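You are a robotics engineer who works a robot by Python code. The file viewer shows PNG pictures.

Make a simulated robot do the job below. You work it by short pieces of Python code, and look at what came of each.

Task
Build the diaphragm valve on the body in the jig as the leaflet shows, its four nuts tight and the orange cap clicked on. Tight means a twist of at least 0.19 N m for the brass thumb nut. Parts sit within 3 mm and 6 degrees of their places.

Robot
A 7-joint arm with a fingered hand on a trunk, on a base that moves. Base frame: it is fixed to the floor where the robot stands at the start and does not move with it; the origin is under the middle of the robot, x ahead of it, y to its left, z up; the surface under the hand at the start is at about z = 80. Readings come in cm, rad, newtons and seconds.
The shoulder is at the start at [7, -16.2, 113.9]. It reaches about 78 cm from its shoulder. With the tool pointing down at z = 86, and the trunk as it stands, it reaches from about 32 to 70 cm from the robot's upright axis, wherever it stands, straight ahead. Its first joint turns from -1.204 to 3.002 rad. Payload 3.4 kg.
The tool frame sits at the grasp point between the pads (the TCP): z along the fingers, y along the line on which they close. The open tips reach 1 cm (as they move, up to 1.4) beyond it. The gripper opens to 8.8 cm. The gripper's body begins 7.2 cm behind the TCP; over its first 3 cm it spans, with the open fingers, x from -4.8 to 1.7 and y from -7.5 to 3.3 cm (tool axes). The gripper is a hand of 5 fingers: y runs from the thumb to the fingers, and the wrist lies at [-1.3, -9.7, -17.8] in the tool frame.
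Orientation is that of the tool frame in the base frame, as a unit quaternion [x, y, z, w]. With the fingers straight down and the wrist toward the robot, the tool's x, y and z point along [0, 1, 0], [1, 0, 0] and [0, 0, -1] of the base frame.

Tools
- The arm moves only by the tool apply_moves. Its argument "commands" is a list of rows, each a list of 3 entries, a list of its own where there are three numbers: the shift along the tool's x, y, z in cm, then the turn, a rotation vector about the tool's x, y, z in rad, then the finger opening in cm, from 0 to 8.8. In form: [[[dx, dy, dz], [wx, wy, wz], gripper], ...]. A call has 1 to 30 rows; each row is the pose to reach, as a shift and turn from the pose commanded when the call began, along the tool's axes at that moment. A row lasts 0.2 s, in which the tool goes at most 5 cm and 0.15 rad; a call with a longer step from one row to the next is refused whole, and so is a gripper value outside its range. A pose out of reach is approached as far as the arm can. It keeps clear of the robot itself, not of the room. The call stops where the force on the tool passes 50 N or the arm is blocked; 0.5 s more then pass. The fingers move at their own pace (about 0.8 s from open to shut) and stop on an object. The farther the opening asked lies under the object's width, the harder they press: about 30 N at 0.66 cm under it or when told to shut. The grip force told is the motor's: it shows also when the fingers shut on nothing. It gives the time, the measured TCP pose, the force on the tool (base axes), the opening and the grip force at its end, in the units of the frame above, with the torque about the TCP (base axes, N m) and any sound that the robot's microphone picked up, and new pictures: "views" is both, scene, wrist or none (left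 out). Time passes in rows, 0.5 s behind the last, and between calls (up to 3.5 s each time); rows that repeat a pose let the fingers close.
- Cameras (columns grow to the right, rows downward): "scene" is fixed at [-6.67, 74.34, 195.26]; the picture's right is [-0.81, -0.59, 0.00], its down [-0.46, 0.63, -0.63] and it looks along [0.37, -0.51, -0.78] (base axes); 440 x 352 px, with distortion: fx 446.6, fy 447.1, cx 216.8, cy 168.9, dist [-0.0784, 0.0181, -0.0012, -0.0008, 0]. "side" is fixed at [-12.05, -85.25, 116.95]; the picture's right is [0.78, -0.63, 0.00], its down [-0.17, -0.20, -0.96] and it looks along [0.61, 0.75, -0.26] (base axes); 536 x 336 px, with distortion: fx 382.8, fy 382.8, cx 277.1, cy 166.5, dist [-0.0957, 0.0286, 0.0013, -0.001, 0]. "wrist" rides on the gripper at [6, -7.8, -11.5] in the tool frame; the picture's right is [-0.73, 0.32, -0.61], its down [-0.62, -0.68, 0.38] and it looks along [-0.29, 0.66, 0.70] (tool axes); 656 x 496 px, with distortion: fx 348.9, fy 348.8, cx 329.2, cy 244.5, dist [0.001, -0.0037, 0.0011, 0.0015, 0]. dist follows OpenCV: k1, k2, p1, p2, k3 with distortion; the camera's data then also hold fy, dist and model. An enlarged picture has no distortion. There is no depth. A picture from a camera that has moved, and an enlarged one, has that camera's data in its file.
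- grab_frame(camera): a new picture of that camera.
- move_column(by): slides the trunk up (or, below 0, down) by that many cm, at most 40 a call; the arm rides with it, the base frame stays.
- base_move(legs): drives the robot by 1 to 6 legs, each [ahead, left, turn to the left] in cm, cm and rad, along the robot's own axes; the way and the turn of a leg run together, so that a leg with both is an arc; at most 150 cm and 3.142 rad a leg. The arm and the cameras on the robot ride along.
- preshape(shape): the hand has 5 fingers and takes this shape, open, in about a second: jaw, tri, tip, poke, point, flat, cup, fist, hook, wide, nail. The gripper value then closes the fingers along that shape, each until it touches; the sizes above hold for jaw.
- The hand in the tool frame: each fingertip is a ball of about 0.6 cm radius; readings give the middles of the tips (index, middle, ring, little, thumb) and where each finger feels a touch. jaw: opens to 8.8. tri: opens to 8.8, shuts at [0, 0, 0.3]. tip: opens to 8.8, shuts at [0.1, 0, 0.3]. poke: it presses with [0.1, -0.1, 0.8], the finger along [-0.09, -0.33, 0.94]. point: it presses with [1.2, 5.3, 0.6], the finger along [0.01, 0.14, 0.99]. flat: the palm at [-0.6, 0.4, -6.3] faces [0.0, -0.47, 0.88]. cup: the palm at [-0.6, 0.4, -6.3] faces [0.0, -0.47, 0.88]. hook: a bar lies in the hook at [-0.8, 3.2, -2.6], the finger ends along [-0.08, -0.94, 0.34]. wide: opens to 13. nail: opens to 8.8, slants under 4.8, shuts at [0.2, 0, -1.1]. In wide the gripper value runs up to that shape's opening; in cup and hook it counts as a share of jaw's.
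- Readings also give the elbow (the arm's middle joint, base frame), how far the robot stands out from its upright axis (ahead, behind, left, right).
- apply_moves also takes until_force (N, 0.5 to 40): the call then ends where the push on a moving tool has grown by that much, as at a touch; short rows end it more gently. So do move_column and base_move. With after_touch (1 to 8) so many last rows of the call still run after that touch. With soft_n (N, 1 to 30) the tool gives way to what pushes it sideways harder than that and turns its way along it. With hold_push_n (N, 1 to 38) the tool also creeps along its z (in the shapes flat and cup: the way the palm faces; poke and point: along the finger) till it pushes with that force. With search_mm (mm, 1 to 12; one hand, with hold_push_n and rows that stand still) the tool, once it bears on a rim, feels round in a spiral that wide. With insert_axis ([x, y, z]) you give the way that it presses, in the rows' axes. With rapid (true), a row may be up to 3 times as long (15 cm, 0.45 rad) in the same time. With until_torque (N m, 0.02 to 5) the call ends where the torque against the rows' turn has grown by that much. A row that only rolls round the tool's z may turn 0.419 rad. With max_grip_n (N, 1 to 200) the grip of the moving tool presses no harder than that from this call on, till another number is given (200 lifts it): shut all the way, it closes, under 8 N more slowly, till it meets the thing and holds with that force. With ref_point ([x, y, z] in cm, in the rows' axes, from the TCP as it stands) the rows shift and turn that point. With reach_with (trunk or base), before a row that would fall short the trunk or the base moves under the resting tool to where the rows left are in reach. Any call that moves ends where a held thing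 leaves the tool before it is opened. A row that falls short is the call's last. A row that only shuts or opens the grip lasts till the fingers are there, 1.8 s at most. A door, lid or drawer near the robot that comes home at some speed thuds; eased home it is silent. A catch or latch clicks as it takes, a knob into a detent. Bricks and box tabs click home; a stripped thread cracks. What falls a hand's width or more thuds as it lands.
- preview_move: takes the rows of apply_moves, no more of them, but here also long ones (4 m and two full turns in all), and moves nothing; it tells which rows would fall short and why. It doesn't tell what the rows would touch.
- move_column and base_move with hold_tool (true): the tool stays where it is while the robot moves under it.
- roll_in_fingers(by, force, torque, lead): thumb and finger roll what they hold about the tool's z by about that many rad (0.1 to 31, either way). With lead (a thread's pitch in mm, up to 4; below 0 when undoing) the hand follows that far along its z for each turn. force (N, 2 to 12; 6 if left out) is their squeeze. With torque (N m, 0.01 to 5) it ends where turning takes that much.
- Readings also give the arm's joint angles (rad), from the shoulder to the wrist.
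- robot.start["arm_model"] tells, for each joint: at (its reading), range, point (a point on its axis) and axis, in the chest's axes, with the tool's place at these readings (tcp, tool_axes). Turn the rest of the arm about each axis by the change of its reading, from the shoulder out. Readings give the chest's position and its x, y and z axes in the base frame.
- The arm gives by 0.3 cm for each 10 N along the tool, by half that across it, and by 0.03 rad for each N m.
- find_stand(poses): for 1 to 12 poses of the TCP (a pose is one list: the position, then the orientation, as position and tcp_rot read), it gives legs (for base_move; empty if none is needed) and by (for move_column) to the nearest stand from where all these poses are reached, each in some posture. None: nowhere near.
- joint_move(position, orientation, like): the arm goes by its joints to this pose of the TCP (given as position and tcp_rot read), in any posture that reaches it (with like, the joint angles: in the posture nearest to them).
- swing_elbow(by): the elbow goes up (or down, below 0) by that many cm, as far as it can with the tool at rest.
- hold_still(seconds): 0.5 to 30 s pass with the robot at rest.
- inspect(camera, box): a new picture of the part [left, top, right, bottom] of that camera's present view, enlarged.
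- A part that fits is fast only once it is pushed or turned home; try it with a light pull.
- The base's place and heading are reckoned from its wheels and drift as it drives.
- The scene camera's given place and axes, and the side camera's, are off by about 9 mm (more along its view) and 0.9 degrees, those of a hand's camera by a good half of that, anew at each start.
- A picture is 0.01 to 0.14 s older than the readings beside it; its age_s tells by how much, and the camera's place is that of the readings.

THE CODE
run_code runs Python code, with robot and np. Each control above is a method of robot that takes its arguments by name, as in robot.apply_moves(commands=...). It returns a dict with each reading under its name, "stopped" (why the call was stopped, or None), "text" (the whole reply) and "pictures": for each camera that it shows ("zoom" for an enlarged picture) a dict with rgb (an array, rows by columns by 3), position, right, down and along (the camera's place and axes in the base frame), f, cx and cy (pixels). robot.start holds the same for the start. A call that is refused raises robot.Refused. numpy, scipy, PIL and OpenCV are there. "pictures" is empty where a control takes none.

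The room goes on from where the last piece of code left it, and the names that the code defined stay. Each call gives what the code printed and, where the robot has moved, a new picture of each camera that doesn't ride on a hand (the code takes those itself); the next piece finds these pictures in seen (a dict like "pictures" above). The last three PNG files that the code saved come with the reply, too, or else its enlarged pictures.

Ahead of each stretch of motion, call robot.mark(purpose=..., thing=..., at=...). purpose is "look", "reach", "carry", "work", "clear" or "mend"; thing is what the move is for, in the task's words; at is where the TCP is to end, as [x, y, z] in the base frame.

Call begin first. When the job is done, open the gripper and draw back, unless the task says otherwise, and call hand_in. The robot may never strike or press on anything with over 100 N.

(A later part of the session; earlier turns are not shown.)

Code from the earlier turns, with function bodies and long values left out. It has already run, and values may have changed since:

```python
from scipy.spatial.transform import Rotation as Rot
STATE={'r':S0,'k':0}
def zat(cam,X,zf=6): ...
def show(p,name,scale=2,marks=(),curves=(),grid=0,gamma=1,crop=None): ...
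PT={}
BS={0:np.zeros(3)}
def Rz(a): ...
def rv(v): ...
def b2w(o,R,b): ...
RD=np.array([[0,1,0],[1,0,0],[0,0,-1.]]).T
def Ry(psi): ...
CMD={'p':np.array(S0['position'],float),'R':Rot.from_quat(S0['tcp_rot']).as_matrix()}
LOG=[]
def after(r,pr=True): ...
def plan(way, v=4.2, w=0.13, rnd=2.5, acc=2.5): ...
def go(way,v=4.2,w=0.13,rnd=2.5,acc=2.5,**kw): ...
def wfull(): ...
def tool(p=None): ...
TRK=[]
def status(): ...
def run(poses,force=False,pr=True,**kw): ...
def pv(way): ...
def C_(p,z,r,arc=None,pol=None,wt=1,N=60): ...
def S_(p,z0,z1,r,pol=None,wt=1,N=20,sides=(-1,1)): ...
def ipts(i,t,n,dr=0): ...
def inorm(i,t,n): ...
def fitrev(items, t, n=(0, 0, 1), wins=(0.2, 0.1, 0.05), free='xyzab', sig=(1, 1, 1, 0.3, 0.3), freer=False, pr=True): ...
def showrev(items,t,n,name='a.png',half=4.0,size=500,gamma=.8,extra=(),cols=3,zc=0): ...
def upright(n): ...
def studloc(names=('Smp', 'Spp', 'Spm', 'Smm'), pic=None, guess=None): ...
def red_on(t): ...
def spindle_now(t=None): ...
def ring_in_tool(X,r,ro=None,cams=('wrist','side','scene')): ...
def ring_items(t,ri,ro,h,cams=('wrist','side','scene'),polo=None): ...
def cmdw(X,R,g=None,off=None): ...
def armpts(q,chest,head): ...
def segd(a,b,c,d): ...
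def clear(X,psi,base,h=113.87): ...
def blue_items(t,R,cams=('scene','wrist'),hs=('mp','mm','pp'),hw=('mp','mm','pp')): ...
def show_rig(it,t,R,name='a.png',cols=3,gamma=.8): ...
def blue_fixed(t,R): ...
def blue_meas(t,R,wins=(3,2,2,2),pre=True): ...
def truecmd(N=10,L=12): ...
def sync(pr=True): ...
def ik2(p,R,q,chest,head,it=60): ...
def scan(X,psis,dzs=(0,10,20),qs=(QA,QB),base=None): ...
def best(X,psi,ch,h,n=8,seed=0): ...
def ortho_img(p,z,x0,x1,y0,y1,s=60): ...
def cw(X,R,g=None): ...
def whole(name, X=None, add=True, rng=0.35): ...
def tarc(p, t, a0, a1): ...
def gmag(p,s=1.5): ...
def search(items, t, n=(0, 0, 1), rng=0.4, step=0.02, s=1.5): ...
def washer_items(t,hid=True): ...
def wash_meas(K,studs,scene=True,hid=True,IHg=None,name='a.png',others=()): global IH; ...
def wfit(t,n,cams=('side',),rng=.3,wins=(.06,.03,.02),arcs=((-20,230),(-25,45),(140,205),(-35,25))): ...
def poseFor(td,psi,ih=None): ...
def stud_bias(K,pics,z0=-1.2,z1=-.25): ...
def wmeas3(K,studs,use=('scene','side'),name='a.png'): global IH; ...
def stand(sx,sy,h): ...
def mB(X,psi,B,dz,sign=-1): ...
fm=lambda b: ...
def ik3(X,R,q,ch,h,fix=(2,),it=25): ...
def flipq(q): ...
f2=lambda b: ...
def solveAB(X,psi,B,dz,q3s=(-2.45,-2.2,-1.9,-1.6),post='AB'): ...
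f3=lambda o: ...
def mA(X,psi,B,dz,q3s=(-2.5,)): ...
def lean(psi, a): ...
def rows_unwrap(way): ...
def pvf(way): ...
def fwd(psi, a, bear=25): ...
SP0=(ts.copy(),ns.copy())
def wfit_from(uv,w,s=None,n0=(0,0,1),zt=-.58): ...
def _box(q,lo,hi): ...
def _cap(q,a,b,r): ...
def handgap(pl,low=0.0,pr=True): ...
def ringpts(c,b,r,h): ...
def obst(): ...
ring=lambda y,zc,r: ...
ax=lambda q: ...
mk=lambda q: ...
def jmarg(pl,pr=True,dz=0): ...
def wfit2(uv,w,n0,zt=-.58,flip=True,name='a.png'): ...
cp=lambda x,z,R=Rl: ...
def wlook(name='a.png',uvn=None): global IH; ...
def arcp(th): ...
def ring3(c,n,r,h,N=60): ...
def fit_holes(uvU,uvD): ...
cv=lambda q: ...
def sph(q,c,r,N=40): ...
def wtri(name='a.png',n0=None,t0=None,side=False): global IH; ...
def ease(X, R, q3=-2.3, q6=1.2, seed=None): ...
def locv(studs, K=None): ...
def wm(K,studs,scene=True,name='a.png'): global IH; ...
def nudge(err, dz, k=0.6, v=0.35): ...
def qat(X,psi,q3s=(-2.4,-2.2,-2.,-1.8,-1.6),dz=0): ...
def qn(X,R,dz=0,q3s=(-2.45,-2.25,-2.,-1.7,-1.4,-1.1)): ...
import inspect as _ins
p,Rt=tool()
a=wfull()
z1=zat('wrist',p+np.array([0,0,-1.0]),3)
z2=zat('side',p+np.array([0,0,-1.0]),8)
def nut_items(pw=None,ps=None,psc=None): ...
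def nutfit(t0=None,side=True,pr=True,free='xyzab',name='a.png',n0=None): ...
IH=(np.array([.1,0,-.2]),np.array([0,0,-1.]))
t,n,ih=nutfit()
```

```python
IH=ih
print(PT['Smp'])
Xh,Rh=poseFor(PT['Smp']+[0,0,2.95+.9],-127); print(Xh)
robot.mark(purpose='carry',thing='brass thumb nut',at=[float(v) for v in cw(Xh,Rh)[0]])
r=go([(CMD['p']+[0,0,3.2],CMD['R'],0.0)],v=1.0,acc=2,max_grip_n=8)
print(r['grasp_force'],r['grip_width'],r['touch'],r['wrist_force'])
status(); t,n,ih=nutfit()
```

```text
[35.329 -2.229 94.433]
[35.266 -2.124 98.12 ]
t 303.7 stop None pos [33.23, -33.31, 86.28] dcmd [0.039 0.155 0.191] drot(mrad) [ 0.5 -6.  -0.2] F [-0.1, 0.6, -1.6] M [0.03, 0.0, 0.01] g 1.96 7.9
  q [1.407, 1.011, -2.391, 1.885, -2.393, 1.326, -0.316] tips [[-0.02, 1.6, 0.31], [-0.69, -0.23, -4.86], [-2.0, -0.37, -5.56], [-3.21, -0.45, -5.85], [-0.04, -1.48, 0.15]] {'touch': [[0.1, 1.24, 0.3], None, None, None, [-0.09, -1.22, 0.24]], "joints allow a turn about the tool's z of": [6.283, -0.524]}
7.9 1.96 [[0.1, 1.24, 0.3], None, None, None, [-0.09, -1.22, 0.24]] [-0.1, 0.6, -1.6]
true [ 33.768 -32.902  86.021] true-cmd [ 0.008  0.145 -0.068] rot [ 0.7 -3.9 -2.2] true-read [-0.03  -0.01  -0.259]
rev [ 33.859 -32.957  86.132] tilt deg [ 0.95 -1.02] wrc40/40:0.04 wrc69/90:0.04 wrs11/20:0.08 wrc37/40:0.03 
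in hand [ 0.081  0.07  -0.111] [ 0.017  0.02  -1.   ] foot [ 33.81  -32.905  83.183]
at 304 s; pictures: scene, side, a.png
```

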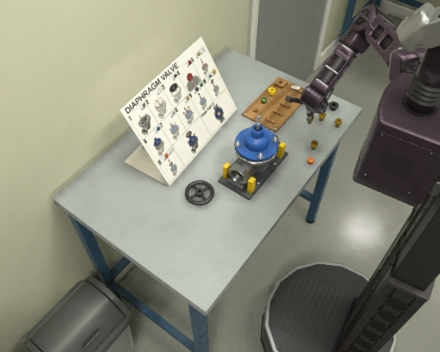

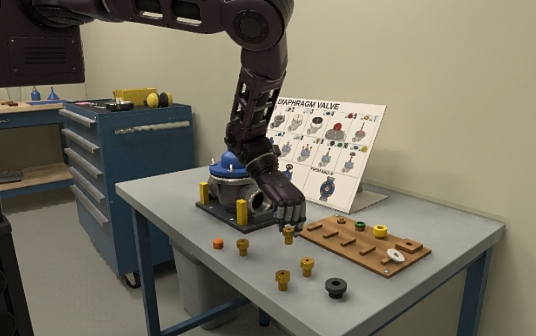

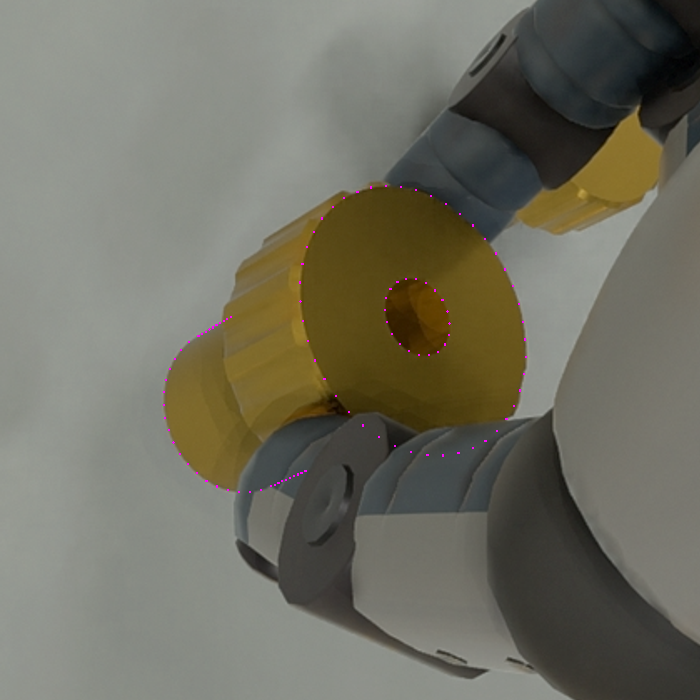

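```python
IH=ih
Xh,Rh=poseFor(PT['Smp']+[0,0,2.95+.9],-127)
W=[(36.5,-31,93,-80),(42.5,-22,103,-82),(38.5,-10,108.3,-100),(34.8,-2.4,106.8,-122)]
way=[cw(w[:3],ease(w[:3],Ry(w[3]))) for w in W]+[cw(Xh+[0,0,2.5],Rh),cw(Xh,Rh)]
pl=plan(way,v=3.4,w=.1,rnd=3,acc=3); print(len(pl)); jmarg(pl); print(handgap(pl,low=3.0))
# nut against the spindle
def nutgap(pl,L=2.95,r=1.25):
    o=[]
    for p_,R_,g in pl:
        X,Rw=b2w(p_,R_,STATE['b']); P=np.array([X+Rw@(IH[0]-IH[1]*s) for s in np.linspace(0,L,6)])
        d=np.linalg.norm(P[:,:2]-SP0[:2],axis=1)-r-.7; dz=P[:,2]-SP0[2]
        o.append(np.min(np.maximum(d,dz)))
    return np.round(o,1)
print(nutgap(pl))
```

```text
ease [ 36.5 -31.   93. ] tilt 14.5 q [ 1.61  1.25 -2.3   2.03 -2.31  1.2  -0.6 ] 0.0
ease [ 42.5 -22.  103. ] tilt 25.0 q [ 1.93  1.09 -2.3   2.05 -1.94  1.2  -0.63] 0.0
ease [ 38.5 -10.  108.3] tilt 30.0 q [ 2.1   0.73 -2.3   2.1  -1.42  1.21 -0.1 ] 0.0
ease [ 34.8  -2.4 106.8] tilt 18.6 q [ 2.05  0.34 -2.3   1.93 -1.03  1.2   0.33] 0.0
23
jm 0.14/6 0.14/6 0.19/6 0.22/6 0.22/6 0.22/6 0.22/6 0.24/6 0.22/6 0.21/6 0.22/6 0.24/6 0.27/6 0.27/6 0.27/6 0.27/6 0.27/6 0.25/6 0.17/6 0.16/6 0.07/6 0.05/6 0.05/6 q [ 1.8   0.02 -2.45  1.55 -0.94  1.36  0.31]
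10.6ca 11.1th 11.5th 10.7ti 9.6ti 9.5ti 9.3ti 9.5ti 8.5ti 6.5ti 3.8ti 2.1ti 1.7ti 0.9ti 1.1ti 2.3ti 3.7ti 4.5fi 3.8ti 3.0ti 2.5ti 1.4ti 1.0ti | min (np.float64(0.7598707870915289), 'tips', array([ 37.1,  -7.2, 107.7]))
0.7598707870915289
Traceback (most recent call last):
  File "code210", line 14, in <module>
    print(nutgap(pl))
          ~~~~~~^^^^
  File "code210", line 11, in nutgap
    d=np.linalg.norm(P[:,:2]-SP0[:2],axis=1)-r-.7; dz=P[:,2]-SP0[2]
                     ~~~~~~~^~~~~~~~
ValueError: operands could not be broadcast together with shapes (6,2) (2,3)
at 304 s; pictures: none, as the robot has not moved
```

```python
print(SP0); 
for nm,ys in (('Smp',range(-100,-190,-10)),('Spp',range(-195,-285,-10)),('Spm',range(80,-10,-10)),('Smm',range(-10,-100,-10))):
    print(nm,list(ys))
    for dz in (10,0,-8,-15):
        print('  dz',dz,' '.join(f2(qn(PT[nm]+[0,0,1.5],y,dz)) for y in ys))
```

```text
(array([ 39.477,  -6.363, 104.35 ]), array([0.001, 0.011, 1.   ]))
Smp [-100, -110, -120, -130, -140, -150, -160, -170, -180]
  dz 10  0.09/6  0.09/6  0.10/6  0.10/6  0.12/3  0.12/3  0.12/3  0.12/6  0.18/6
  dz 0  0.09/6  0.09/6  0.08/6  0.08/6  0.09/6  0.11/6  0.12/3  0.12/3  0.15/6
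  dz -8  0.09/6  0.06/6  0.04/6  0.03/6  0.04/6  0.05/6  0.07/6  0.11/6  0.12/3
  dz -15  0.05/6  0.01/6 -0.03/6 -0.05/6 -0.05/6 -0.05/6 -0.03/6  0.01/6  0.06/6
Spp [-195, -205, -215, -225, -235, -245, -255, -265, -275]
  dz 10    --    0.02/6  0.14/6  0.28/6  0.37/6  0.52/6  0.57/3  0.69/6  0.81/6
  dz 0  0.03/6  0.12/3  0.19/6  0.31/6  0.36/6  0.49/6  0.57/3  0.60/6  0.57/7
  dz -8 -0.02/6  0.07/6  0.13/6  0.25/6  0.32/3  0.42/6  0.55/6  0.57/3  0.55/7
  dz -15 -0.12/6 -0.03/6  0.08/6  0.16/6  0.28/6  0.33/6  0.45/6  0.57/6  0.52/7
Spm [80, 70, 60, 50, 40, 30, 20, 10, 0]
  dz 10  0.83/6  0.65/7  0.31/7  0.35/7  0.37/5  0.28/5  0.12/5  0.01/5  0.00/5
  dz 0  0.71/6  0.44/7  0.11/7  0.32/3  0.52/5  0.44/6  0.31/5  0.23/5  0.22/5
  dz -8  0.58/6  0.35/7  0.02/7  0.22/7  0.46/4  0.41/4  0.37/4  0.34/4  0.32/3
  dz -15  0.57/3  0.32/3  0.10/7  0.09/7  0.42/7  0.37/4  0.33/4  0.30/4  0.29/4
Smm [-10, -20, -30, -40, -50, -60, -70, -80, -90]
  dz 10 -0.04/5  0.05/6  0.00/6 -0.02/6 -0.01/6  0.00/6  0.03/6  0.05/6  0.08/6
  dz 0  0.05/6 -0.02/6 -0.06/6 -0.06/6 -0.05/6 -0.03/6 -0.00/6  0.02/6  0.04/6
  dz -8  0.02/4  0.02/6 -0.00/6 -0.00/6  0.01/6  0.02/6  0.03/6  0.03/6  0.03/6
  dz -15 -0.03/4 -0.01/4  0.03/4  0.08/4  0.09/6  0.08/6  0.06/6  0.04/6  0.01/6
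at 304 s; pictures: none, as the robot has not moved
```

```python
def nutgap(pl,L=2.95,r=1.25):
    o=[]; S=SP0[0]
    for p_,R_,g in pl:
        X,Rw=b2w(p_,R_,STATE['b']); P=np.array([X+Rw@(IH[0]-IH[1]*s) for s in np.linspace(0,L,6)])
        d=np.linalg.norm(P[:,:2]-S[:2],axis=1)-r-.7; dz=P[:,2]-S[2]
        o.append(np.min(np.maximum(d,dz)))
    return np.round(o,1)
Xh,Rh=poseFor(PT['Smp']+[0,0,2.95+.9],-130,(IH[0],np.array([0,0,-1.])))
W=[(36.5,-31,93,-80),(41.5,-22,103,-82),(37.3,-10.5,108.8,-100),(34.4,-2.6,106.8,-124)]
way=[cw(w[:3],ease(w[:3],Ry(w[3]))) for w in W]+[cw(Xh+[0,0,2.5],ease(Xh+[0,0,2.5],Rh,q3=-2.4,q6=1.28)),cw(Xh,Rh)]
pl=plan(way,v=3.4,w=.1,rnd=3,acc=3); print(len(pl)); m=jmarg(pl); print(handgap(pl,low=3.0)); print(nutgap(pl))
```

```text
ease [ 36.5 -31.   93. ] tilt 14.5 q [ 1.61  1.25 -2.3   2.03 -2.31  1.2  -0.6 ] 0.0
ease [ 41.5 -22.  103. ] tilt 26.0 q [ 1.94  1.13 -2.3   2.08 -1.95  1.2  -0.62] 0.0
ease [ 37.3 -10.5 108.8] tilt 31.3 q [ 2.12  0.78 -2.3   2.15 -1.42  1.21 -0.09] 0.0
ease [ 34.4  -2.6 106.8] tilt 18.2 q [ 2.05  0.35 -2.3   1.94 -1.01  1.2   0.36] 0.0
ease [ 35.3  -2.1 100.7] tilt 5.8 q [ 1.88  0.13 -2.4   1.67 -0.94  1.28  0.36] 0.0
22
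jm 0.14/6 0.14/6 0.20/6 0.22/6 0.22/6 0.22/6 0.23/6 0.23/6 0.21/6 0.20/6 0.22/6 0.25/6 0.27/6 0.27/6 0.27/6 0.28/6 0.27/6 0.25/6 0.19/6 0.17/6 0.11/6 0.07/6 q [ 1.8   0.04 -2.45  1.55 -0.91  1.34  0.32]
10.6ca 11.1th 11.5th 10.6ti 9.5ti 9.5ti 9.3ti 9.7ti 8.1ti 6.0ti 3.7ti 2.8ti 2.3ti 1.7ti 1.9ti 2.9ti 4.0ti 4.6fi 3.4ti 2.3ti 1.4ti 1.1ti | min (np.float64(1.066490548799317), 'tips', array([35.3, -2.1, 98.2]))
1.066490548799317
[24.9 24.1 22.9 21.3 19.  16.7 14.5 12.3  9.6  6.9  4.3  2.   1.7  1.3  1.4  2.3  3.4  4.2  4.   3.9  3.9  3.9]
at 304 s; pictures: none, as the robot has not moved
```

```python
r=run(pl,max_grip_n=8)
print(r['grasp_force'],r['grip_width'],r['touch'])
status(); t,n,ih=nutfit()
show(wfull(),'b.png',1.4,gamma=.8)
```

```text
t 308.4 stop None pos [35.02, -2.25, 98.19] dcmd [-0.04   0.309  0.018] drot(mrad) [-0.7 -1.9 -0.3] F [1.1, 0.1, -0.6] M [0.0, 0.0, 0.01] g 1.93 7.4
  q [1.754, 0.087, -2.356, 1.546, -0.997, 1.41, 0.377] tips [[-0.03, 1.55, 0.32], [-0.69, -0.23, -4.86], [-2.0, -0.37, -5.56], [-3.21, -0.45, -5.85], [-0.04, -1.48, 0.15]] {'touch': [[0.06, 1.23, 0.3], None, None, None, [-0.06, -1.11, 0.16]], "joints allow a turn about the tool's z of": [2.269, -3.491]}
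7.4 1.93 [[0.06, 1.23, 0.3], None, None, None, [-0.06, -1.11, 0.16]]
true [35.263 -1.746 98.135] true-cmd [-0.05   0.378 -0.037] rot [ 3.  -3.5 -1.5] true-read [-0.007  0.069 -0.055]
rev [35.303 -1.867 98.235] tilt deg [-0.04 -2.24] wrc37/40:0.07 wrc63/90:0.09 wrs11/20:0.04 wrc37/40:0.05 
in hand [ 0.109  0.067 -0.1  ] [ 0.025  0.026 -0.999] foot [35.305 -1.752 95.287]
at 308 s; pictures: scene, side, a.png, b.png
```

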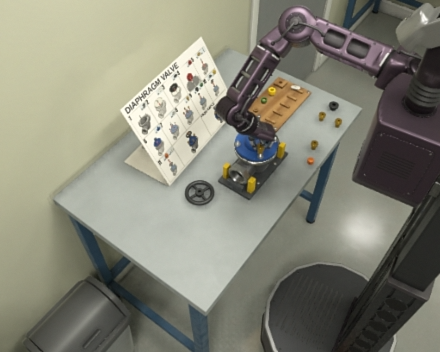

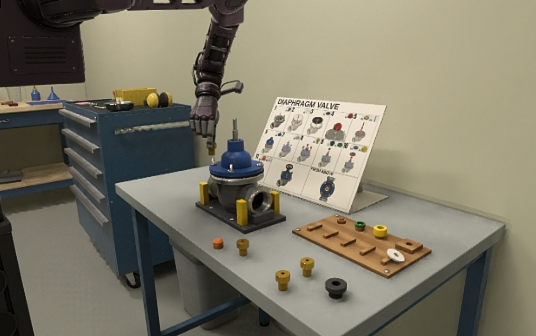

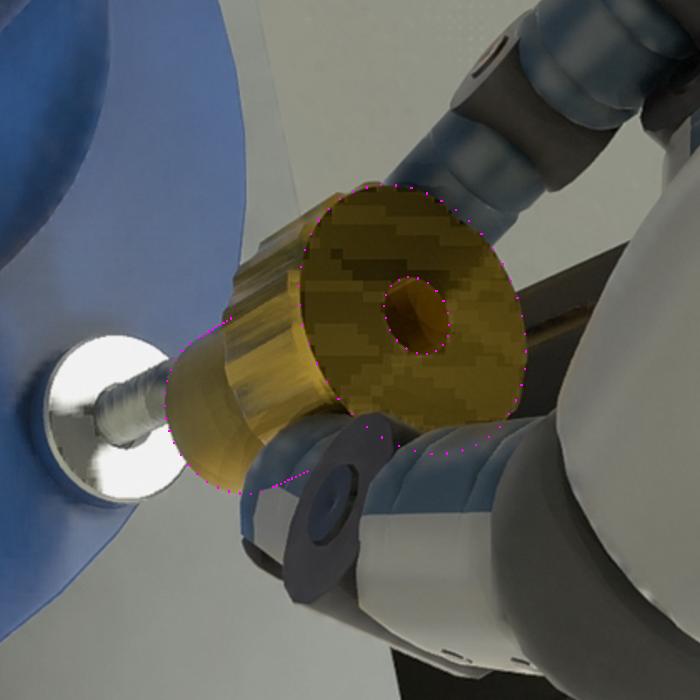

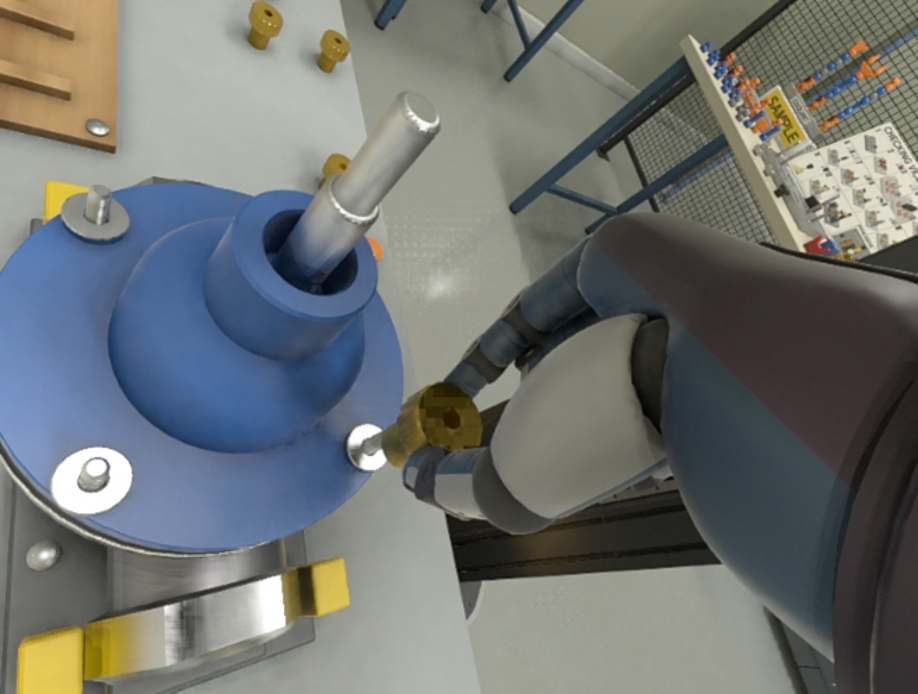

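```python
locv(['Spp','Spm'])
status(); t,n,ih=nutfit()
print('err',t-2.95*n-PT['Smp'])
```

```text
shift 0.025 -0.025 11.2
Spp X=[43.71  -2.241 94.434] r=0.200 rms=0.23 n=80 [ 0.026 -0.015  0.   ] 
Spm X=[ 43.717 -10.65   94.434] r=0.200 rms=0.36 n=72 [ 0.029 -0.069  0.   ] 
station [ 0.     0.    -0.    -0.028 -0.004 -0.088]
neck X=[39.416 -6.449 99.042] r=1.318 rms=0.45 n=65 [-0.016 -0.016  0.   ]
station [-0.     0.    -0.    -0.026  0.    -0.106]
true [35.233 -1.749 98.028] true-cmd [-0.078  0.375 -0.144] rot [ 2.6 -3.3 -1.7] true-read [-0.035  0.066 -0.162]
rev [35.269 -1.871 98.125] tilt deg [-0.05 -2.23] wrc38/40:0.07 wrc63/90:0.08 wrs11/20:0.04 wrc37/40:0.04 
in hand [ 0.106  0.07  -0.097] [ 0.025  0.026 -0.999] foot [35.271 -1.756 95.177]
err [-0.058  0.472  0.744]
at 308 s; pictures: a.png
```

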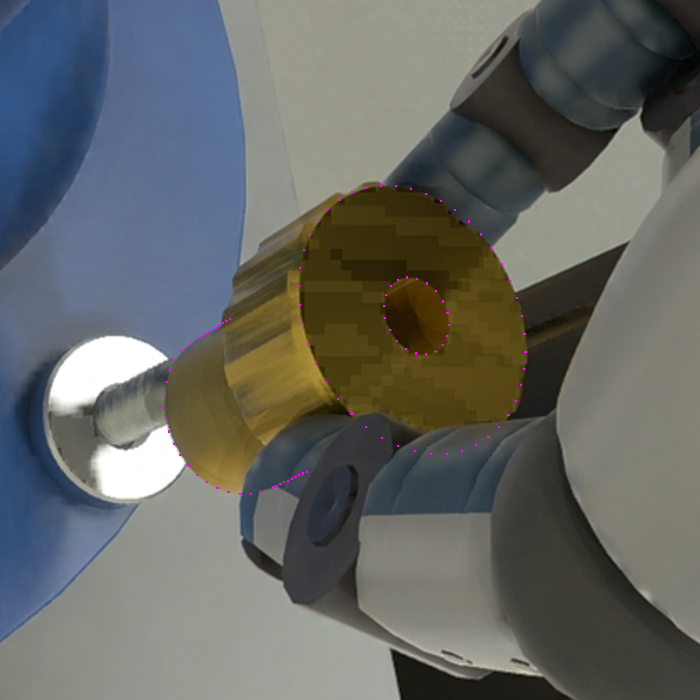

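```python
IH=ih
def fixup(t,n,L,target,k=.6,kr=1.):
    # command that brings the held part's foot (t-L*n) to target with its axis upright; trusts the lag by k
    p,Rt=tool(); cp_,cR=b2w(CMD['p'],CMD['R'],STATE['b']); lag=p-cp_
    Q=rv(kr*Rot.from_matrix(upright(n)).as_rotvec()); foot=t-L*n
    pn=np.array(target,float)-Q@(foot-p)
    return cw(pn-k*lag,Q@cR)
c=fixup(t,n,2.95,PT['Smp']+[0,0,.28],k=.5); print(c[0]-CMD['p']); pl=plan([c],v=.5,w=.03,acc=1.5); jmarg(pl); print(len(pl)); pv([c]) if False else None
print([ (round(a[0],0),np.round(a[1],2),np.round(a[1]-a[3],3)) for a in TRK[-3:]])
```

```text
[ 0.02  -0.174 -0.539]
jm 0.06/6 0.04/6 q [ 1.78  0.03 -2.45  1.52 -0.93  1.37  0.34]
2
[(138, array([ 33.77, -32.9 ,  86.02]), array([ 0.008,  0.145, -0.068])), (139, array([35.26, -1.75, 98.13]), array([-0.05 ,  0.378, -0.037])), (139, array([35.23, -1.75, 98.03]), array([-0.078,  0.375, -0.144]))]
at 308 s; pictures: none, as the robot has not moved
```

```python
c=fixup(t,n,2.95,PT['Smp']+[0,0,.28],k=.75,kr=.7); print(c[0]-CMD['p'])
r=go([c],v=.4,w=.03,acc=1.5)
locv(['Spp','Spm']); status(); t,n,ih=nutfit(); print('err',t-2.95*n-PT['Smp'])
```

```text
[ 0.038 -0.301 -0.501]
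t 309.3 stop None pos [35.11, -2.62, 97.49] dcmd [ 0.013  0.24  -0.18 ] drot(mrad) [ 3.8 -0.8 -0.3] F [-1.1, -0.1, -0.5] M [0.01, 0.02, -0.01] g 1.93 8.5
  q [1.751, 0.063, -2.389, 1.524, -0.981, 1.41, 0.363] tips [[-0.03, 1.55, 0.32], [-0.69, -0.23, -4.86], [-2.0, -0.37, -5.56], [-3.21, -0.45, -5.85], [-0.04, -1.48, 0.15]] {'touch': [[0.03, 1.23, 0.38], None, None, None, [-0.13, -1.23, 0.22]], "joints allow a turn about the tool's z of": [2.269, -3.491]}
shift 0.0 0.0 15.7
Spp X=[43.677 -2.233 94.434] r=0.200 rms=0.46 n=80 [-0.008 -0.008  0.   ] 
Spm X=[ 43.677 -10.561  94.434] r=0.200 rms=0.42 n=65 [-0.011  0.019  0.   ] 
station [-0.    -0.     0.     0.01   0.015  0.041]
neck X=[39.439 -6.432 99.044] r=1.318 rms=0.26 n=66 [0.009 0.002 0.   ]
station [ 0.    -0.     0.     0.007  0.016  0.048]
true [35.356 -2.131 97.468] true-cmd [ 0.004  0.293 -0.202] rot [ 2.4  0.6 -0.4] true-read [-0.006  0.053 -0.022]
rev [35.382 -2.255 97.552] tilt deg [ 0.26 -0.72] wrc38/40:0.13 wrc62/90:0.08 wrs12/20:0.10 wrc38/40:0.09 
in hand [ 0.101  0.08  -0.08 ] [ 0.027  0.027 -0.999] foot [35.369 -2.218 94.602]
err [0.039 0.011 0.17 ]
at 309 s; pictures: scene, side, a.png
```

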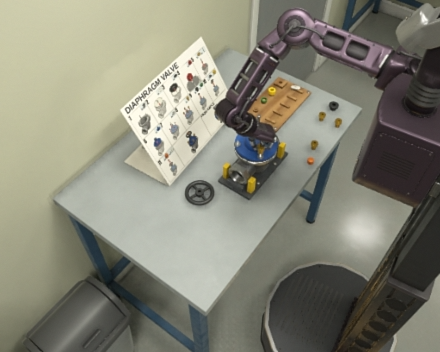

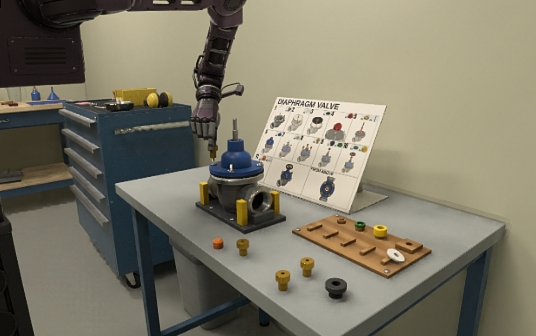

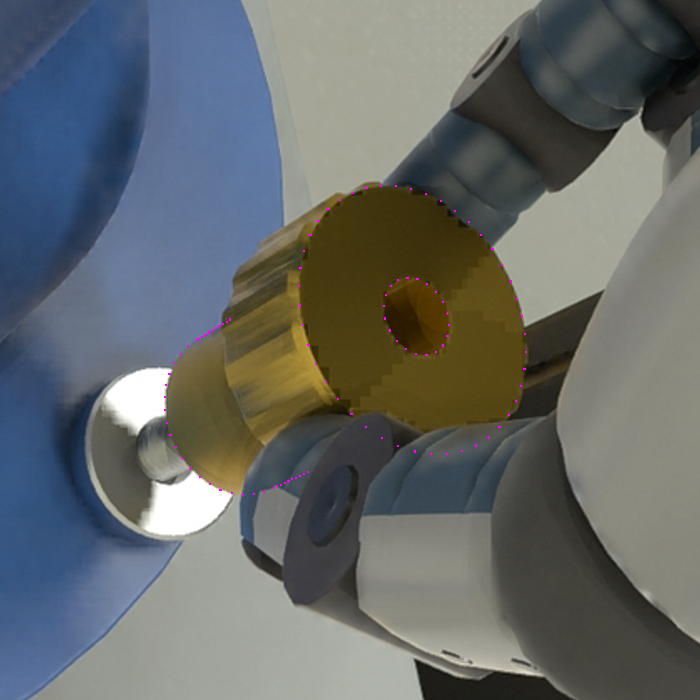

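```python
def lower(dz,dxy=(0,0),step=.12,f=2.5,**kw):
    n_=int(np.ceil(dz/step)); Q=Rz(-BS[STATE['b']][2]); p0=CMD['p'].copy(); d=Q@np.r_[dxy,0]
    return run([(p0+d*min(1,(i+1)/2)+[0,0,-dz*(i+1)/n_],CMD['R'],CMD['g']) for i in range(n_)],until_force=f,**kw)
r=lower(1.5,(-.02,0))
print(r['stopped']); sync()
locv(['Spp','Spm']); status(); t,n,ih=nutfit(); print('err',t-2.95*n-PT['Smp'])
```

```text
t 312.2 stop stopped in row 12: the force on the tool changed by as much as was asked; the commanded pose now lies on the row's line, as far along as the tool got pos [35.09, -2.75, 96.45] dcmd [ 0.013  0.11  -0.15 ] drot(mrad) [ 2.6  1.8 -0.3] F [-0.7, 2.0, -2.2] M [0.02, 0.02, -0.01] g 1.92 8.4
  q [1.723, 0.059, -2.398, 1.504, -0.993, 1.4, 0.361] tips [[-0.05, 1.56, 0.36], [-0.69, -0.23, -4.86], [-2.0, -0.37, -5.56], [-3.21, -0.45, -5.85], [-0.12, -1.6, 0.17]] {'touch': [[0.17, 1.2, 0.29], None, None, None, [-0.2, -1.15, 0.17]], "joints allow a turn about the tool's z of": [2.269, -3.491], 'stopped in row 12': "the force on the tool changed by as much as was asked; the commanded pose now lies on the row's line, as far along as the tool got"}
stopped in row 12: the force on the tool changed by as much as was asked; the commanded pose now lies on the row's line, as far along as the tool got
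sync [ 0.005  0.093 -0.226] [-3.4 -0.5  0.7] 0.011 14
shift 0.075 0.0 14.9
Spp X=[43.754 -2.242 94.433] r=0.200 rms=0.47 n=80 [ 0.07  -0.016  0.   ] 
Spm X=[ 43.752 -10.579  94.433] r=0.200 rms=0.49 n=73 [0.064 0.001 0.   ] 
station [ 0.     0.     0.    -0.059  0.02   0.026]
neck X=[39.436 -6.432 99.043] r=1.318 rms=0.25 n=68 [0.003 0.004 0.   ]
station [ 0.     0.     0.    -0.059  0.019  0.03 ]
true [35.345 -2.196 96.378] true-cmd [0.012 0.136 0.004] rot [ 5.5  1.9 -1.5] true-read [ 0.005  0.119 -0.072]
rev [35.356 -2.228 96.455] tilt deg [-0.02 -0.15] wrc38/40:0.08 wrc66/90:0.16 wrs11/20:0.07 wrc30/40:0.08 
in hand [ 0.03   0.019 -0.076] [ 0.016  0.023 -1.   ] foot [35.358 -2.22  93.505]
err [ 0.027  0.01  -0.927]
at 312 s; pictures: scene, side, a.png
```

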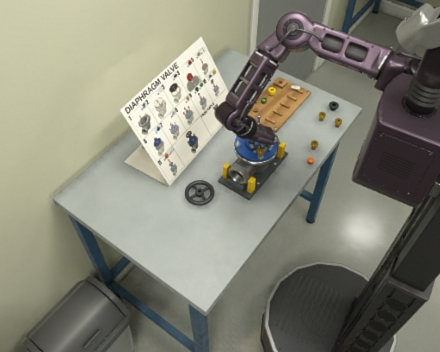

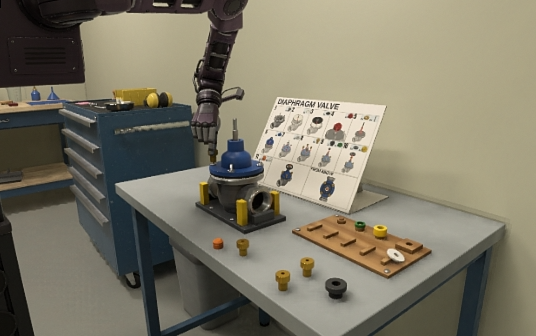

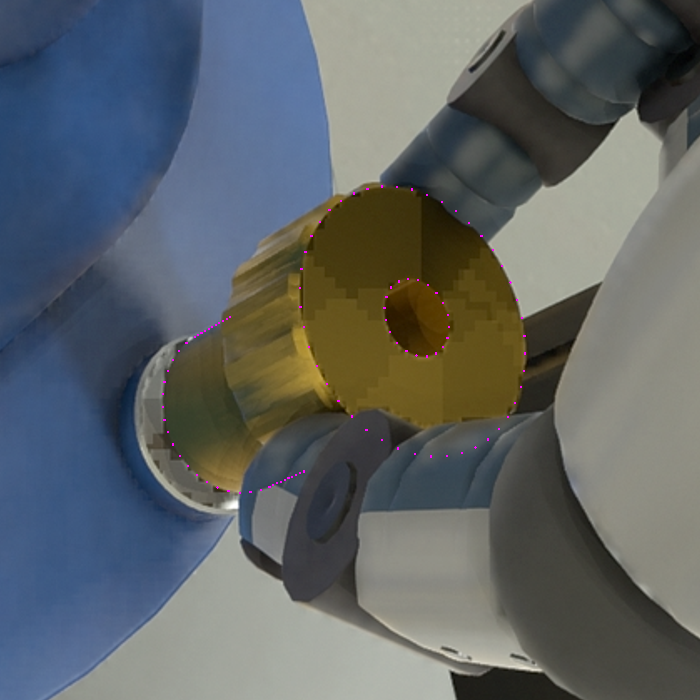

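```python
r=lower(.45,(0,.04),step=.09,f=3.0)
print(r['stopped']); 
if r['stopped']: sync()
locv(['Spp','Spm']); status(); t,n,ih=nutfit(); print('err',t-2.95*n-PT['Smp'])
show(zat('side',PT['Smp'],10),'b.png',1.6,gamma=.7)
```

```text
t 313.3 stop stopped in row 3: the force on the tool changed by as much as was asked; the commanded pose now lies on the row's line, as far along as the tool got pos [35.05, -2.73, 96.42] dcmd [-0.032  0.037  0.046] drot(mrad) [ 7.2 -0.3 -1. ] F [0.8, 2.0, -0.7] M [-0.04, -0.01, 0.01] g 1.92 8.2
  q [1.723, 0.059, -2.396, 1.508, -0.995, 1.396, 0.365] tips [[-0.05, 1.56, 0.36], [-0.69, -0.23, -4.86], [-2.0, -0.37, -5.56], [-3.21, -0.45, -5.85], [-0.12, -1.6, 0.17]] {'touch': [[0.05, 1.2, 0.31], None, None, None, [-0.08, -1.17, 0.17]], "joints allow a turn about the tool's z of": [2.269, -3.491], 'stopped in row 3': "the force on the tool changed by as much as was asked; the commanded pose now lies on the row's line, as far along as the tool got"}
stopped in row 3: the force on the tool changed by as much as was asked; the commanded pose now lies on the row's line, as far along as the tool got
sync [-0.013  0.043 -0.056] [ 3.2 -0.2 -0.9] 0.011 14
shift 0.025 -0.025 11.9
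Spp X=[43.698 -2.26  94.433] r=0.200 rms=0.56 n=80 [ 0.013 -0.033  0.   ] 
Spm X=[ 43.694 -10.583  94.433] r=0.200 rms=0.56 n=67 [ 0.006 -0.001  0.   ] 
station [ 0.     0.     0.001 -0.008  0.041  0.048]
neck X=[39.437 -6.428 99.041] r=1.318 rms=0.22 n=69 [0.004 0.008 0.   ]
station [ 0.     0.     0.001 -0.006  0.038  0.055]
true [35.3   -2.184 96.343] true-cmd [-0.02   0.105  0.025] rot [ 2.5  1.  -0.8] true-read [-0.     0.112 -0.077]
rev [35.348 -2.232 96.442] tilt deg [-0.11 -0.16] wrc36/40:0.11 wrc70/90:0.13 wrs11/20:0.17 wrc35/40:0.10 
in hand [ 0.07   0.007 -0.098] [ 0.016  0.023 -1.   ] foot [35.354 -2.223 93.492]
err [ 0.023  0.008 -0.939]
at 313 s; pictures: scene, side, a.png, b.png
```

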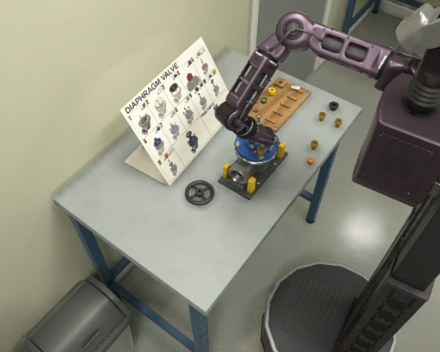

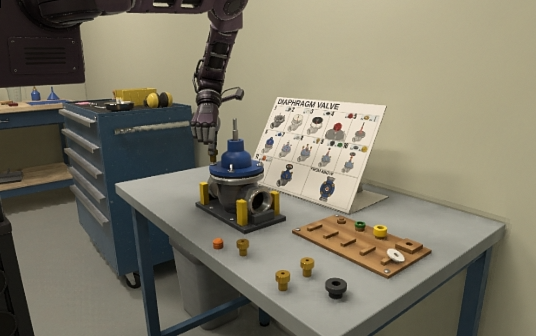

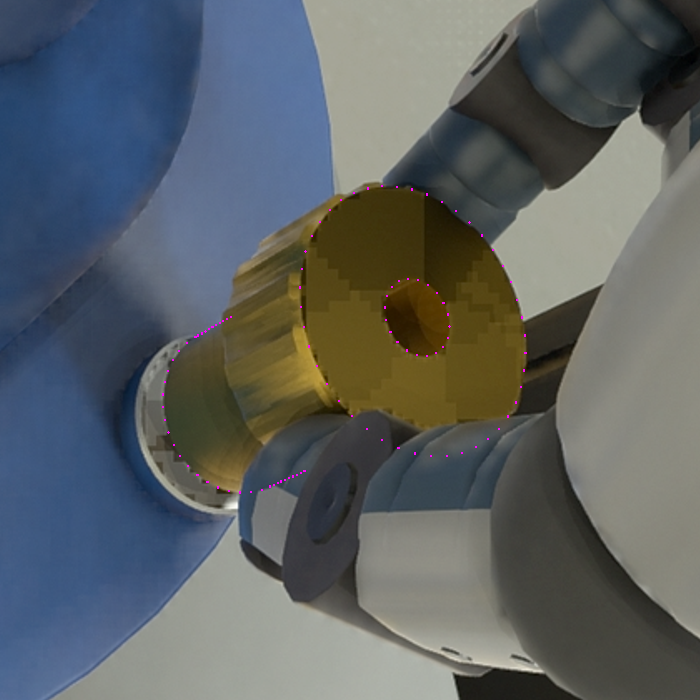

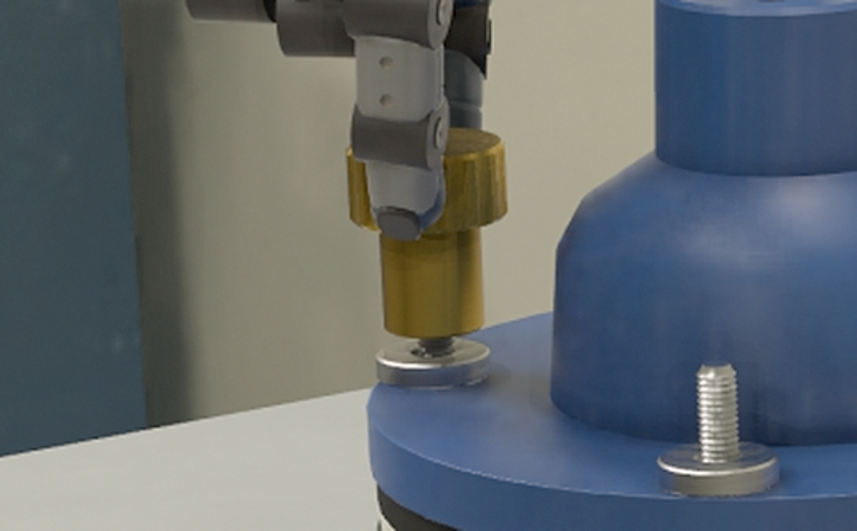

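```python
robot.mark(purpose='work',thing='brass thumb nut',at=[float(v) for v in CMD['p']+[0,0,-.47]])
z0=t[2]
r=robot.roll_in_fingers(by=12.6,force=6,lead=1.0); print(r['text']); after(r); sync()
locv(['Spp','Spm']); status(); t,n,ih=nutfit(t0=np.r_[PT['Smp'][:2],z0-.2],n0=(0,0,1)); print('err',t-2.95*n-PT['Smp'],'dz',t[2]-z0)
show(zat('side',PT['Smp'],10),'b.png',1.6,gamma=.7)
```

```text
time: 349.4
position: [35.1, -2.74, 96.23]
tcp_rot: [0.938, -0.347, 0.004, 0.011]
wrist_force: [-0.1, -0.8, -0.5]
moment: [0.01, 0.01, 0.0]
grip_width: 2.35
grasp_force: 0.0
shape: tip
fingertips: [[0.69, 1.96, 0.43], [-0.74, -0.27, -4.32], [-2.16, -0.42, -5.05], [-3.09, -0.51, -5.57], [-0.69, -1.84, 0.27]]
joint angles: [1.717, 0.058, -2.398, 1.504, -0.998, 1.395, 0.363]
elbow: [33.72, -11.8, 131.56]
trunk travel left (down, up): [-78.0, 16.0]
robot x, y, heading: [-5.27, 0.07, 0.103]
stands out: [53.1, 26.1, 26.1, 26.1]
chest position: [-5.47, 0.04, 129.38]
chest axes: [[0.9951, 0.0989, -0.001], [-0.0989, 0.9951, 0.0008], [0.0011, -0.0007, 1.0]]
fingers rolled: 12.619
strokes: 18
t 349.4 stop None pos [35.1, -2.74, 96.23] dcmd [ 0.03  -0.016 -0.088] drot(mrad) [ 4.  -0.  -0.1] F [-0.1, -0.8, -0.5] M [0.01, 0.01, 0.0] g 2.35 0.0
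  q [1.717, 0.058, -2.398, 1.504, -0.998, 1.395, 0.363] tips [[0.69, 1.96, 0.43], [-0.74, -0.27, -4.32], [-2.16, -0.42, -5.05], [-3.09, -0.51, -5.57], [-0.69, -1.84, 0.27]] {'fingers rolled': 12.619, 'strokes': 18}
sync [-0.024 -0.018 -0.239] [-1.1  0.1  0.2] 0.015 14
shift 0.05 -0.175 12.6
Spp X=[43.735 -2.395 94.432] r=0.200 rms=0.25 n=80 [ 0.05  -0.166  0.   ] 
Spm X=[ 43.729 -10.794  94.433] r=0.200 rms=0.31 n=73 [ 0.041 -0.211  0.   ] 
station [ 0.001  0.     0.001 -0.05   0.137 -0.061]
neck X=[39.429 -6.44  99.038] r=1.318 rms=0.25 n=69 [-0.003 -0.002  0.   ]
station [ 0.001  0.     0.001 -0.049  0.137 -0.063]
true [35.287 -2.241 96.125] true-cmd [-0.007  0.065  0.046] rot [ 4.5  0.6 -0.8] true-read [-0.061  0.062 -0.105]
rev [35.522 -2.172 96.396] tilt deg [-1.46 -0.84] wrc37/40:0.14 wrc85/90:0.27 wrs13/20:0.27 wrc30/40:0.16 
in hand [ 0.14  -0.199 -0.273] [ 0.005  0.046 -0.999] foot [35.597 -2.128 93.447]
err [ 0.266  0.106 -0.983] dz -0.04559822769864752
at 349 s; pictures: scene, side, a.png, b.png
```

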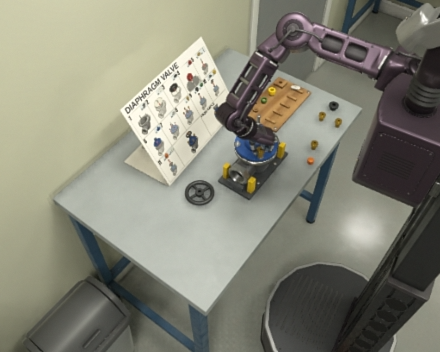

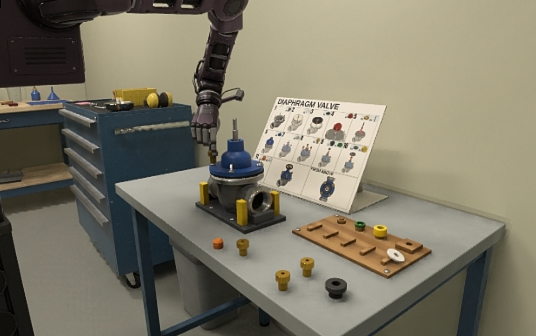

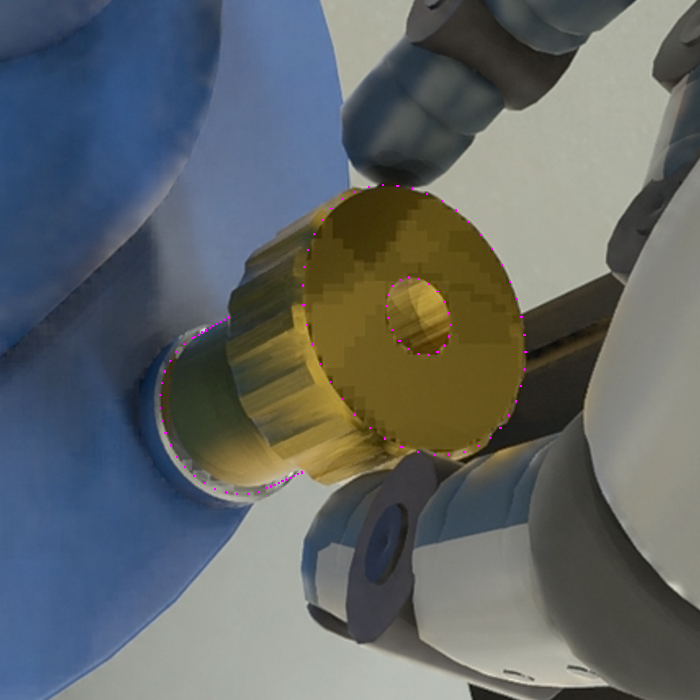

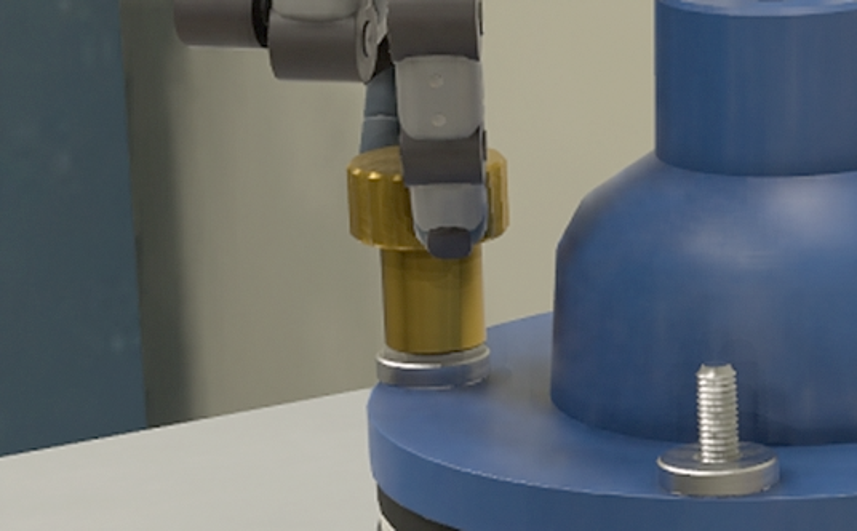

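```python
def nutz(nm,z0,cam='side',name='b.png'):
    X=np.r_[PT[nm][:2],z0]; ps=zat(cam,X-[0,0,1.5],12)
    it=[S_(ps,-1.5,-2.7,.795,N=16),C_(ps,-2.95,.795,arc=[(-70,70)],N=40),C_(ps,-1.2,1.248,arc=[(-80,80)],N=50),S_(ps,-.2,-1.1,1.248,N=10),C_(ps,0,1.179,arc='far',N=50)]
    best=None
    t_,n_=fitrev(it,X,wins=(.2,.1,.05),free='xyz',sig=(.02,.02,1,1,1))
    showrev(it,t_,n_,name,half=2.6,size=600,zc=-1.5); return t_
print(nutz('Smp',96.2))
```

```text
rev [35.346 -2.239 96.173] tilt deg [0. 0.] sis32/32:0.16 sic22/40:0.16 sic18/50:0.54 sis20/20:0.12 sic28/50:0.09 
[35.346 -2.239 96.173]
at 349 s; pictures: b.png
```

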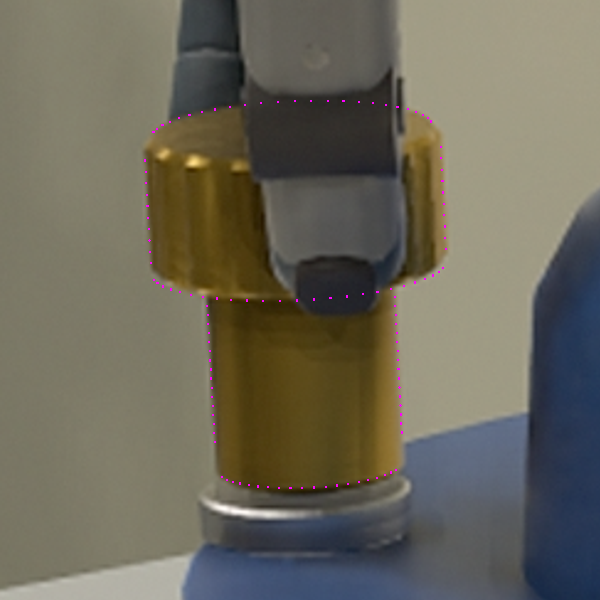

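```python
r=robot.roll_in_fingers(by=14,force=12,lead=1.3); print(r['text']); after(r,False); sync()
print(nutz('Smp',96.0))
show(zat('wrist',PT['Smp']+[0,0,.5],3),'a.png',1.3,gamma=.7)
```

```text
time: 418.9
position: [34.87, -2.48, 97.08]
tcp_rot: [0.965, -0.263, -0.004, 0.006]
wrist_force: [-1.2, -1.7, 1.2]
mean force: [-1.16, -1.17, -0.28]
moment: [0.0, 0.01, 0.05]
grip_width: 0.75
grasp_force: 9.3
shape: tip
fingertips: [[0.12, 1.06, 0.34], [-0.68, -0.2, -4.93], [-2.1, -0.43, -5.53], [-3.07, -0.54, -5.87], [0.04, 0.32, 0.01]]
joint angles: [1.749, 0.052, -2.375, 1.573, -1.073, 1.415, 0.283]
elbow: [33.73, -11.77, 132.69]
trunk travel left (down, up): [-77.7, 16.3]
robot x, y, heading: [-5.27, 0.07, 0.103]
stands out: [52.6, 26.1, 26.1, 26.1]
chest position: [-5.44, 0.07, 129.19]
chest axes: [[0.9951, 0.0989, -0.0007], [-0.0989, 0.9951, 0.001], [0.0008, -0.001, 1.0]]
fingers rolled: 11.502
strokes: 15
stopped: the grip shut on nothing
sync [-0.197  0.341  0.923] [ 19.2   6.9 179.8] 0.04 15
rev [35.578 -1.816 95.928] tilt deg [0. 0.] sis32/32:0.14 sic13/40:0.48 sic32/50:0.36 sis20/20:0.19 sic34/50:0.09 
[35.578 -1.816 95.928]
at 420 s; pictures: scene, side, b.png, a.png
```

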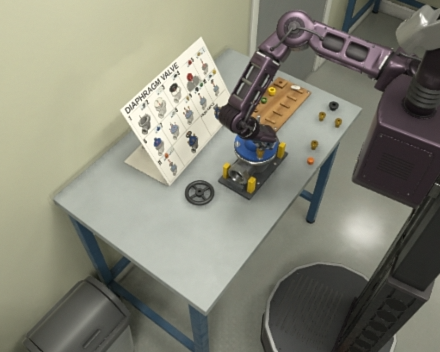

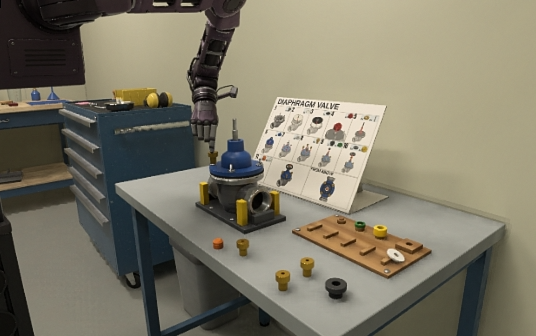

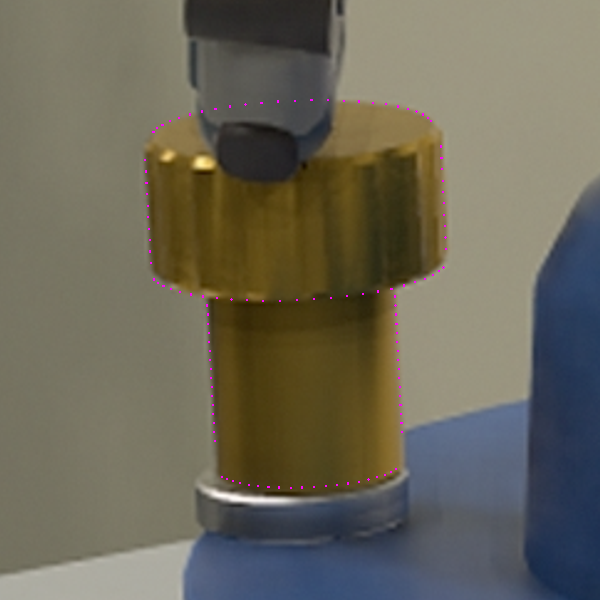

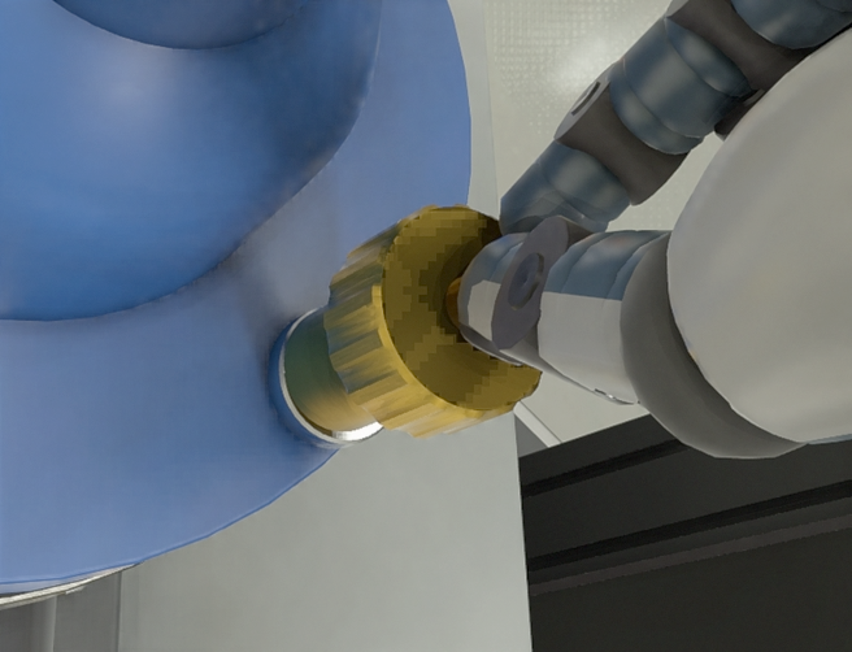

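```python
def nutz(nm,z0,cam='side',name='b.png'):
    X=np.r_[PT[nm][:2],z0]; ps=zat(cam,X-[0,0,1.5],12)
    it=[S_(ps,-1.5,-2.7,.795,N=16),C_(ps,-2.95,.795,arc=[(-70,70)],N=40),C_(ps,-1.2,1.248,arc=[(-80,80)],N=50),S_(ps,-.2,-1.1,1.248,N=10),C_(ps,0,1.179,arc='far',N=50)]
    t_,n_=fitrev(it,X,wins=(.15,.08,.05),free='z')
    showrev(it,t_,n_,name,half=2.6,size=600,zc=-1.5); return t_
NT={'Smp':nutz('Smp',96.0)}
CMD['g']=0.0
locv(['Spp','Spm']); p,Rt=status(); print(np.degrees(np.arctan2(Rt[1,1],Rt[0,1])), Rt[:,2])
IHN=(np.array([.08,.04,-.2]),np.array([0,0,-1.]))
Xg,Rg=poseFor(NT['Smp'],-118,IHN); print(Xg)
way=[(CMD['p']+[0,0,.25],CMD['R'],3.6),cw(Xg+[0,-.15,1.1],Rg,3.6),cw(Xg+[0,-.15,0],Rg,3.6)]
pl=[way[0]]*2+[way[1]]+[(way[1][0]+(way[2][0]-way[1][0])*s,way[2][1],3.6) for s in (.4,.8,1)]
jmarg(pl); print(handgap(pl))
```

```text
rev [35.332 -2.234 96.04 ] tilt deg [0. 0.] sis32/32:0.35 sic6/40:0.20 sic31/50:0.35 sis20/20:0.56 sic34/50:0.34 
shift 0.1 0.025 12.4
Spp X=[43.785 -2.218 94.431] r=0.200 rms=0.36 n=80 [0.1   0.014 0.   ] 
Spm X=[ 43.744 -10.566  94.432] r=0.200 rms=0.37 n=69 [0.057 0.018 0.   ] 
station [ 0.     0.     0.003 -0.095 -0.01   0.009]
neck X=[39.428 -6.453 99.037] r=1.318 rms=0.26 n=69 [-0.004 -0.013  0.   ]
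station [-0.     0.     0.003 -0.099 -0.007 -0.001]
true [35.112 -2.105 96.928] true-cmd [ 0.025 -0.133 -0.073] rot [1.  6.1 0.3] true-read [ 0.003 -0.054 -0.152]
-119.64870763124844 [-0.01  -0.009 -1.   ]
[35.28  -2.161 95.84 ]
jm 0.07/6 0.07/6 0.08/6 0.08/6 0.08/6 0.08/6 q [ 1.76  0.02 -2.45  1.58 -1.06  1.33  0.25]
2.1ti 2.1ti 1.6ti 1.3ti 1.1ti 1.0ti | min (np.float64(1.013502263607876), 'tips', array([35.3, -2.3, 95.8]))
1.013502263607876
at 420 s; pictures: b.png
```

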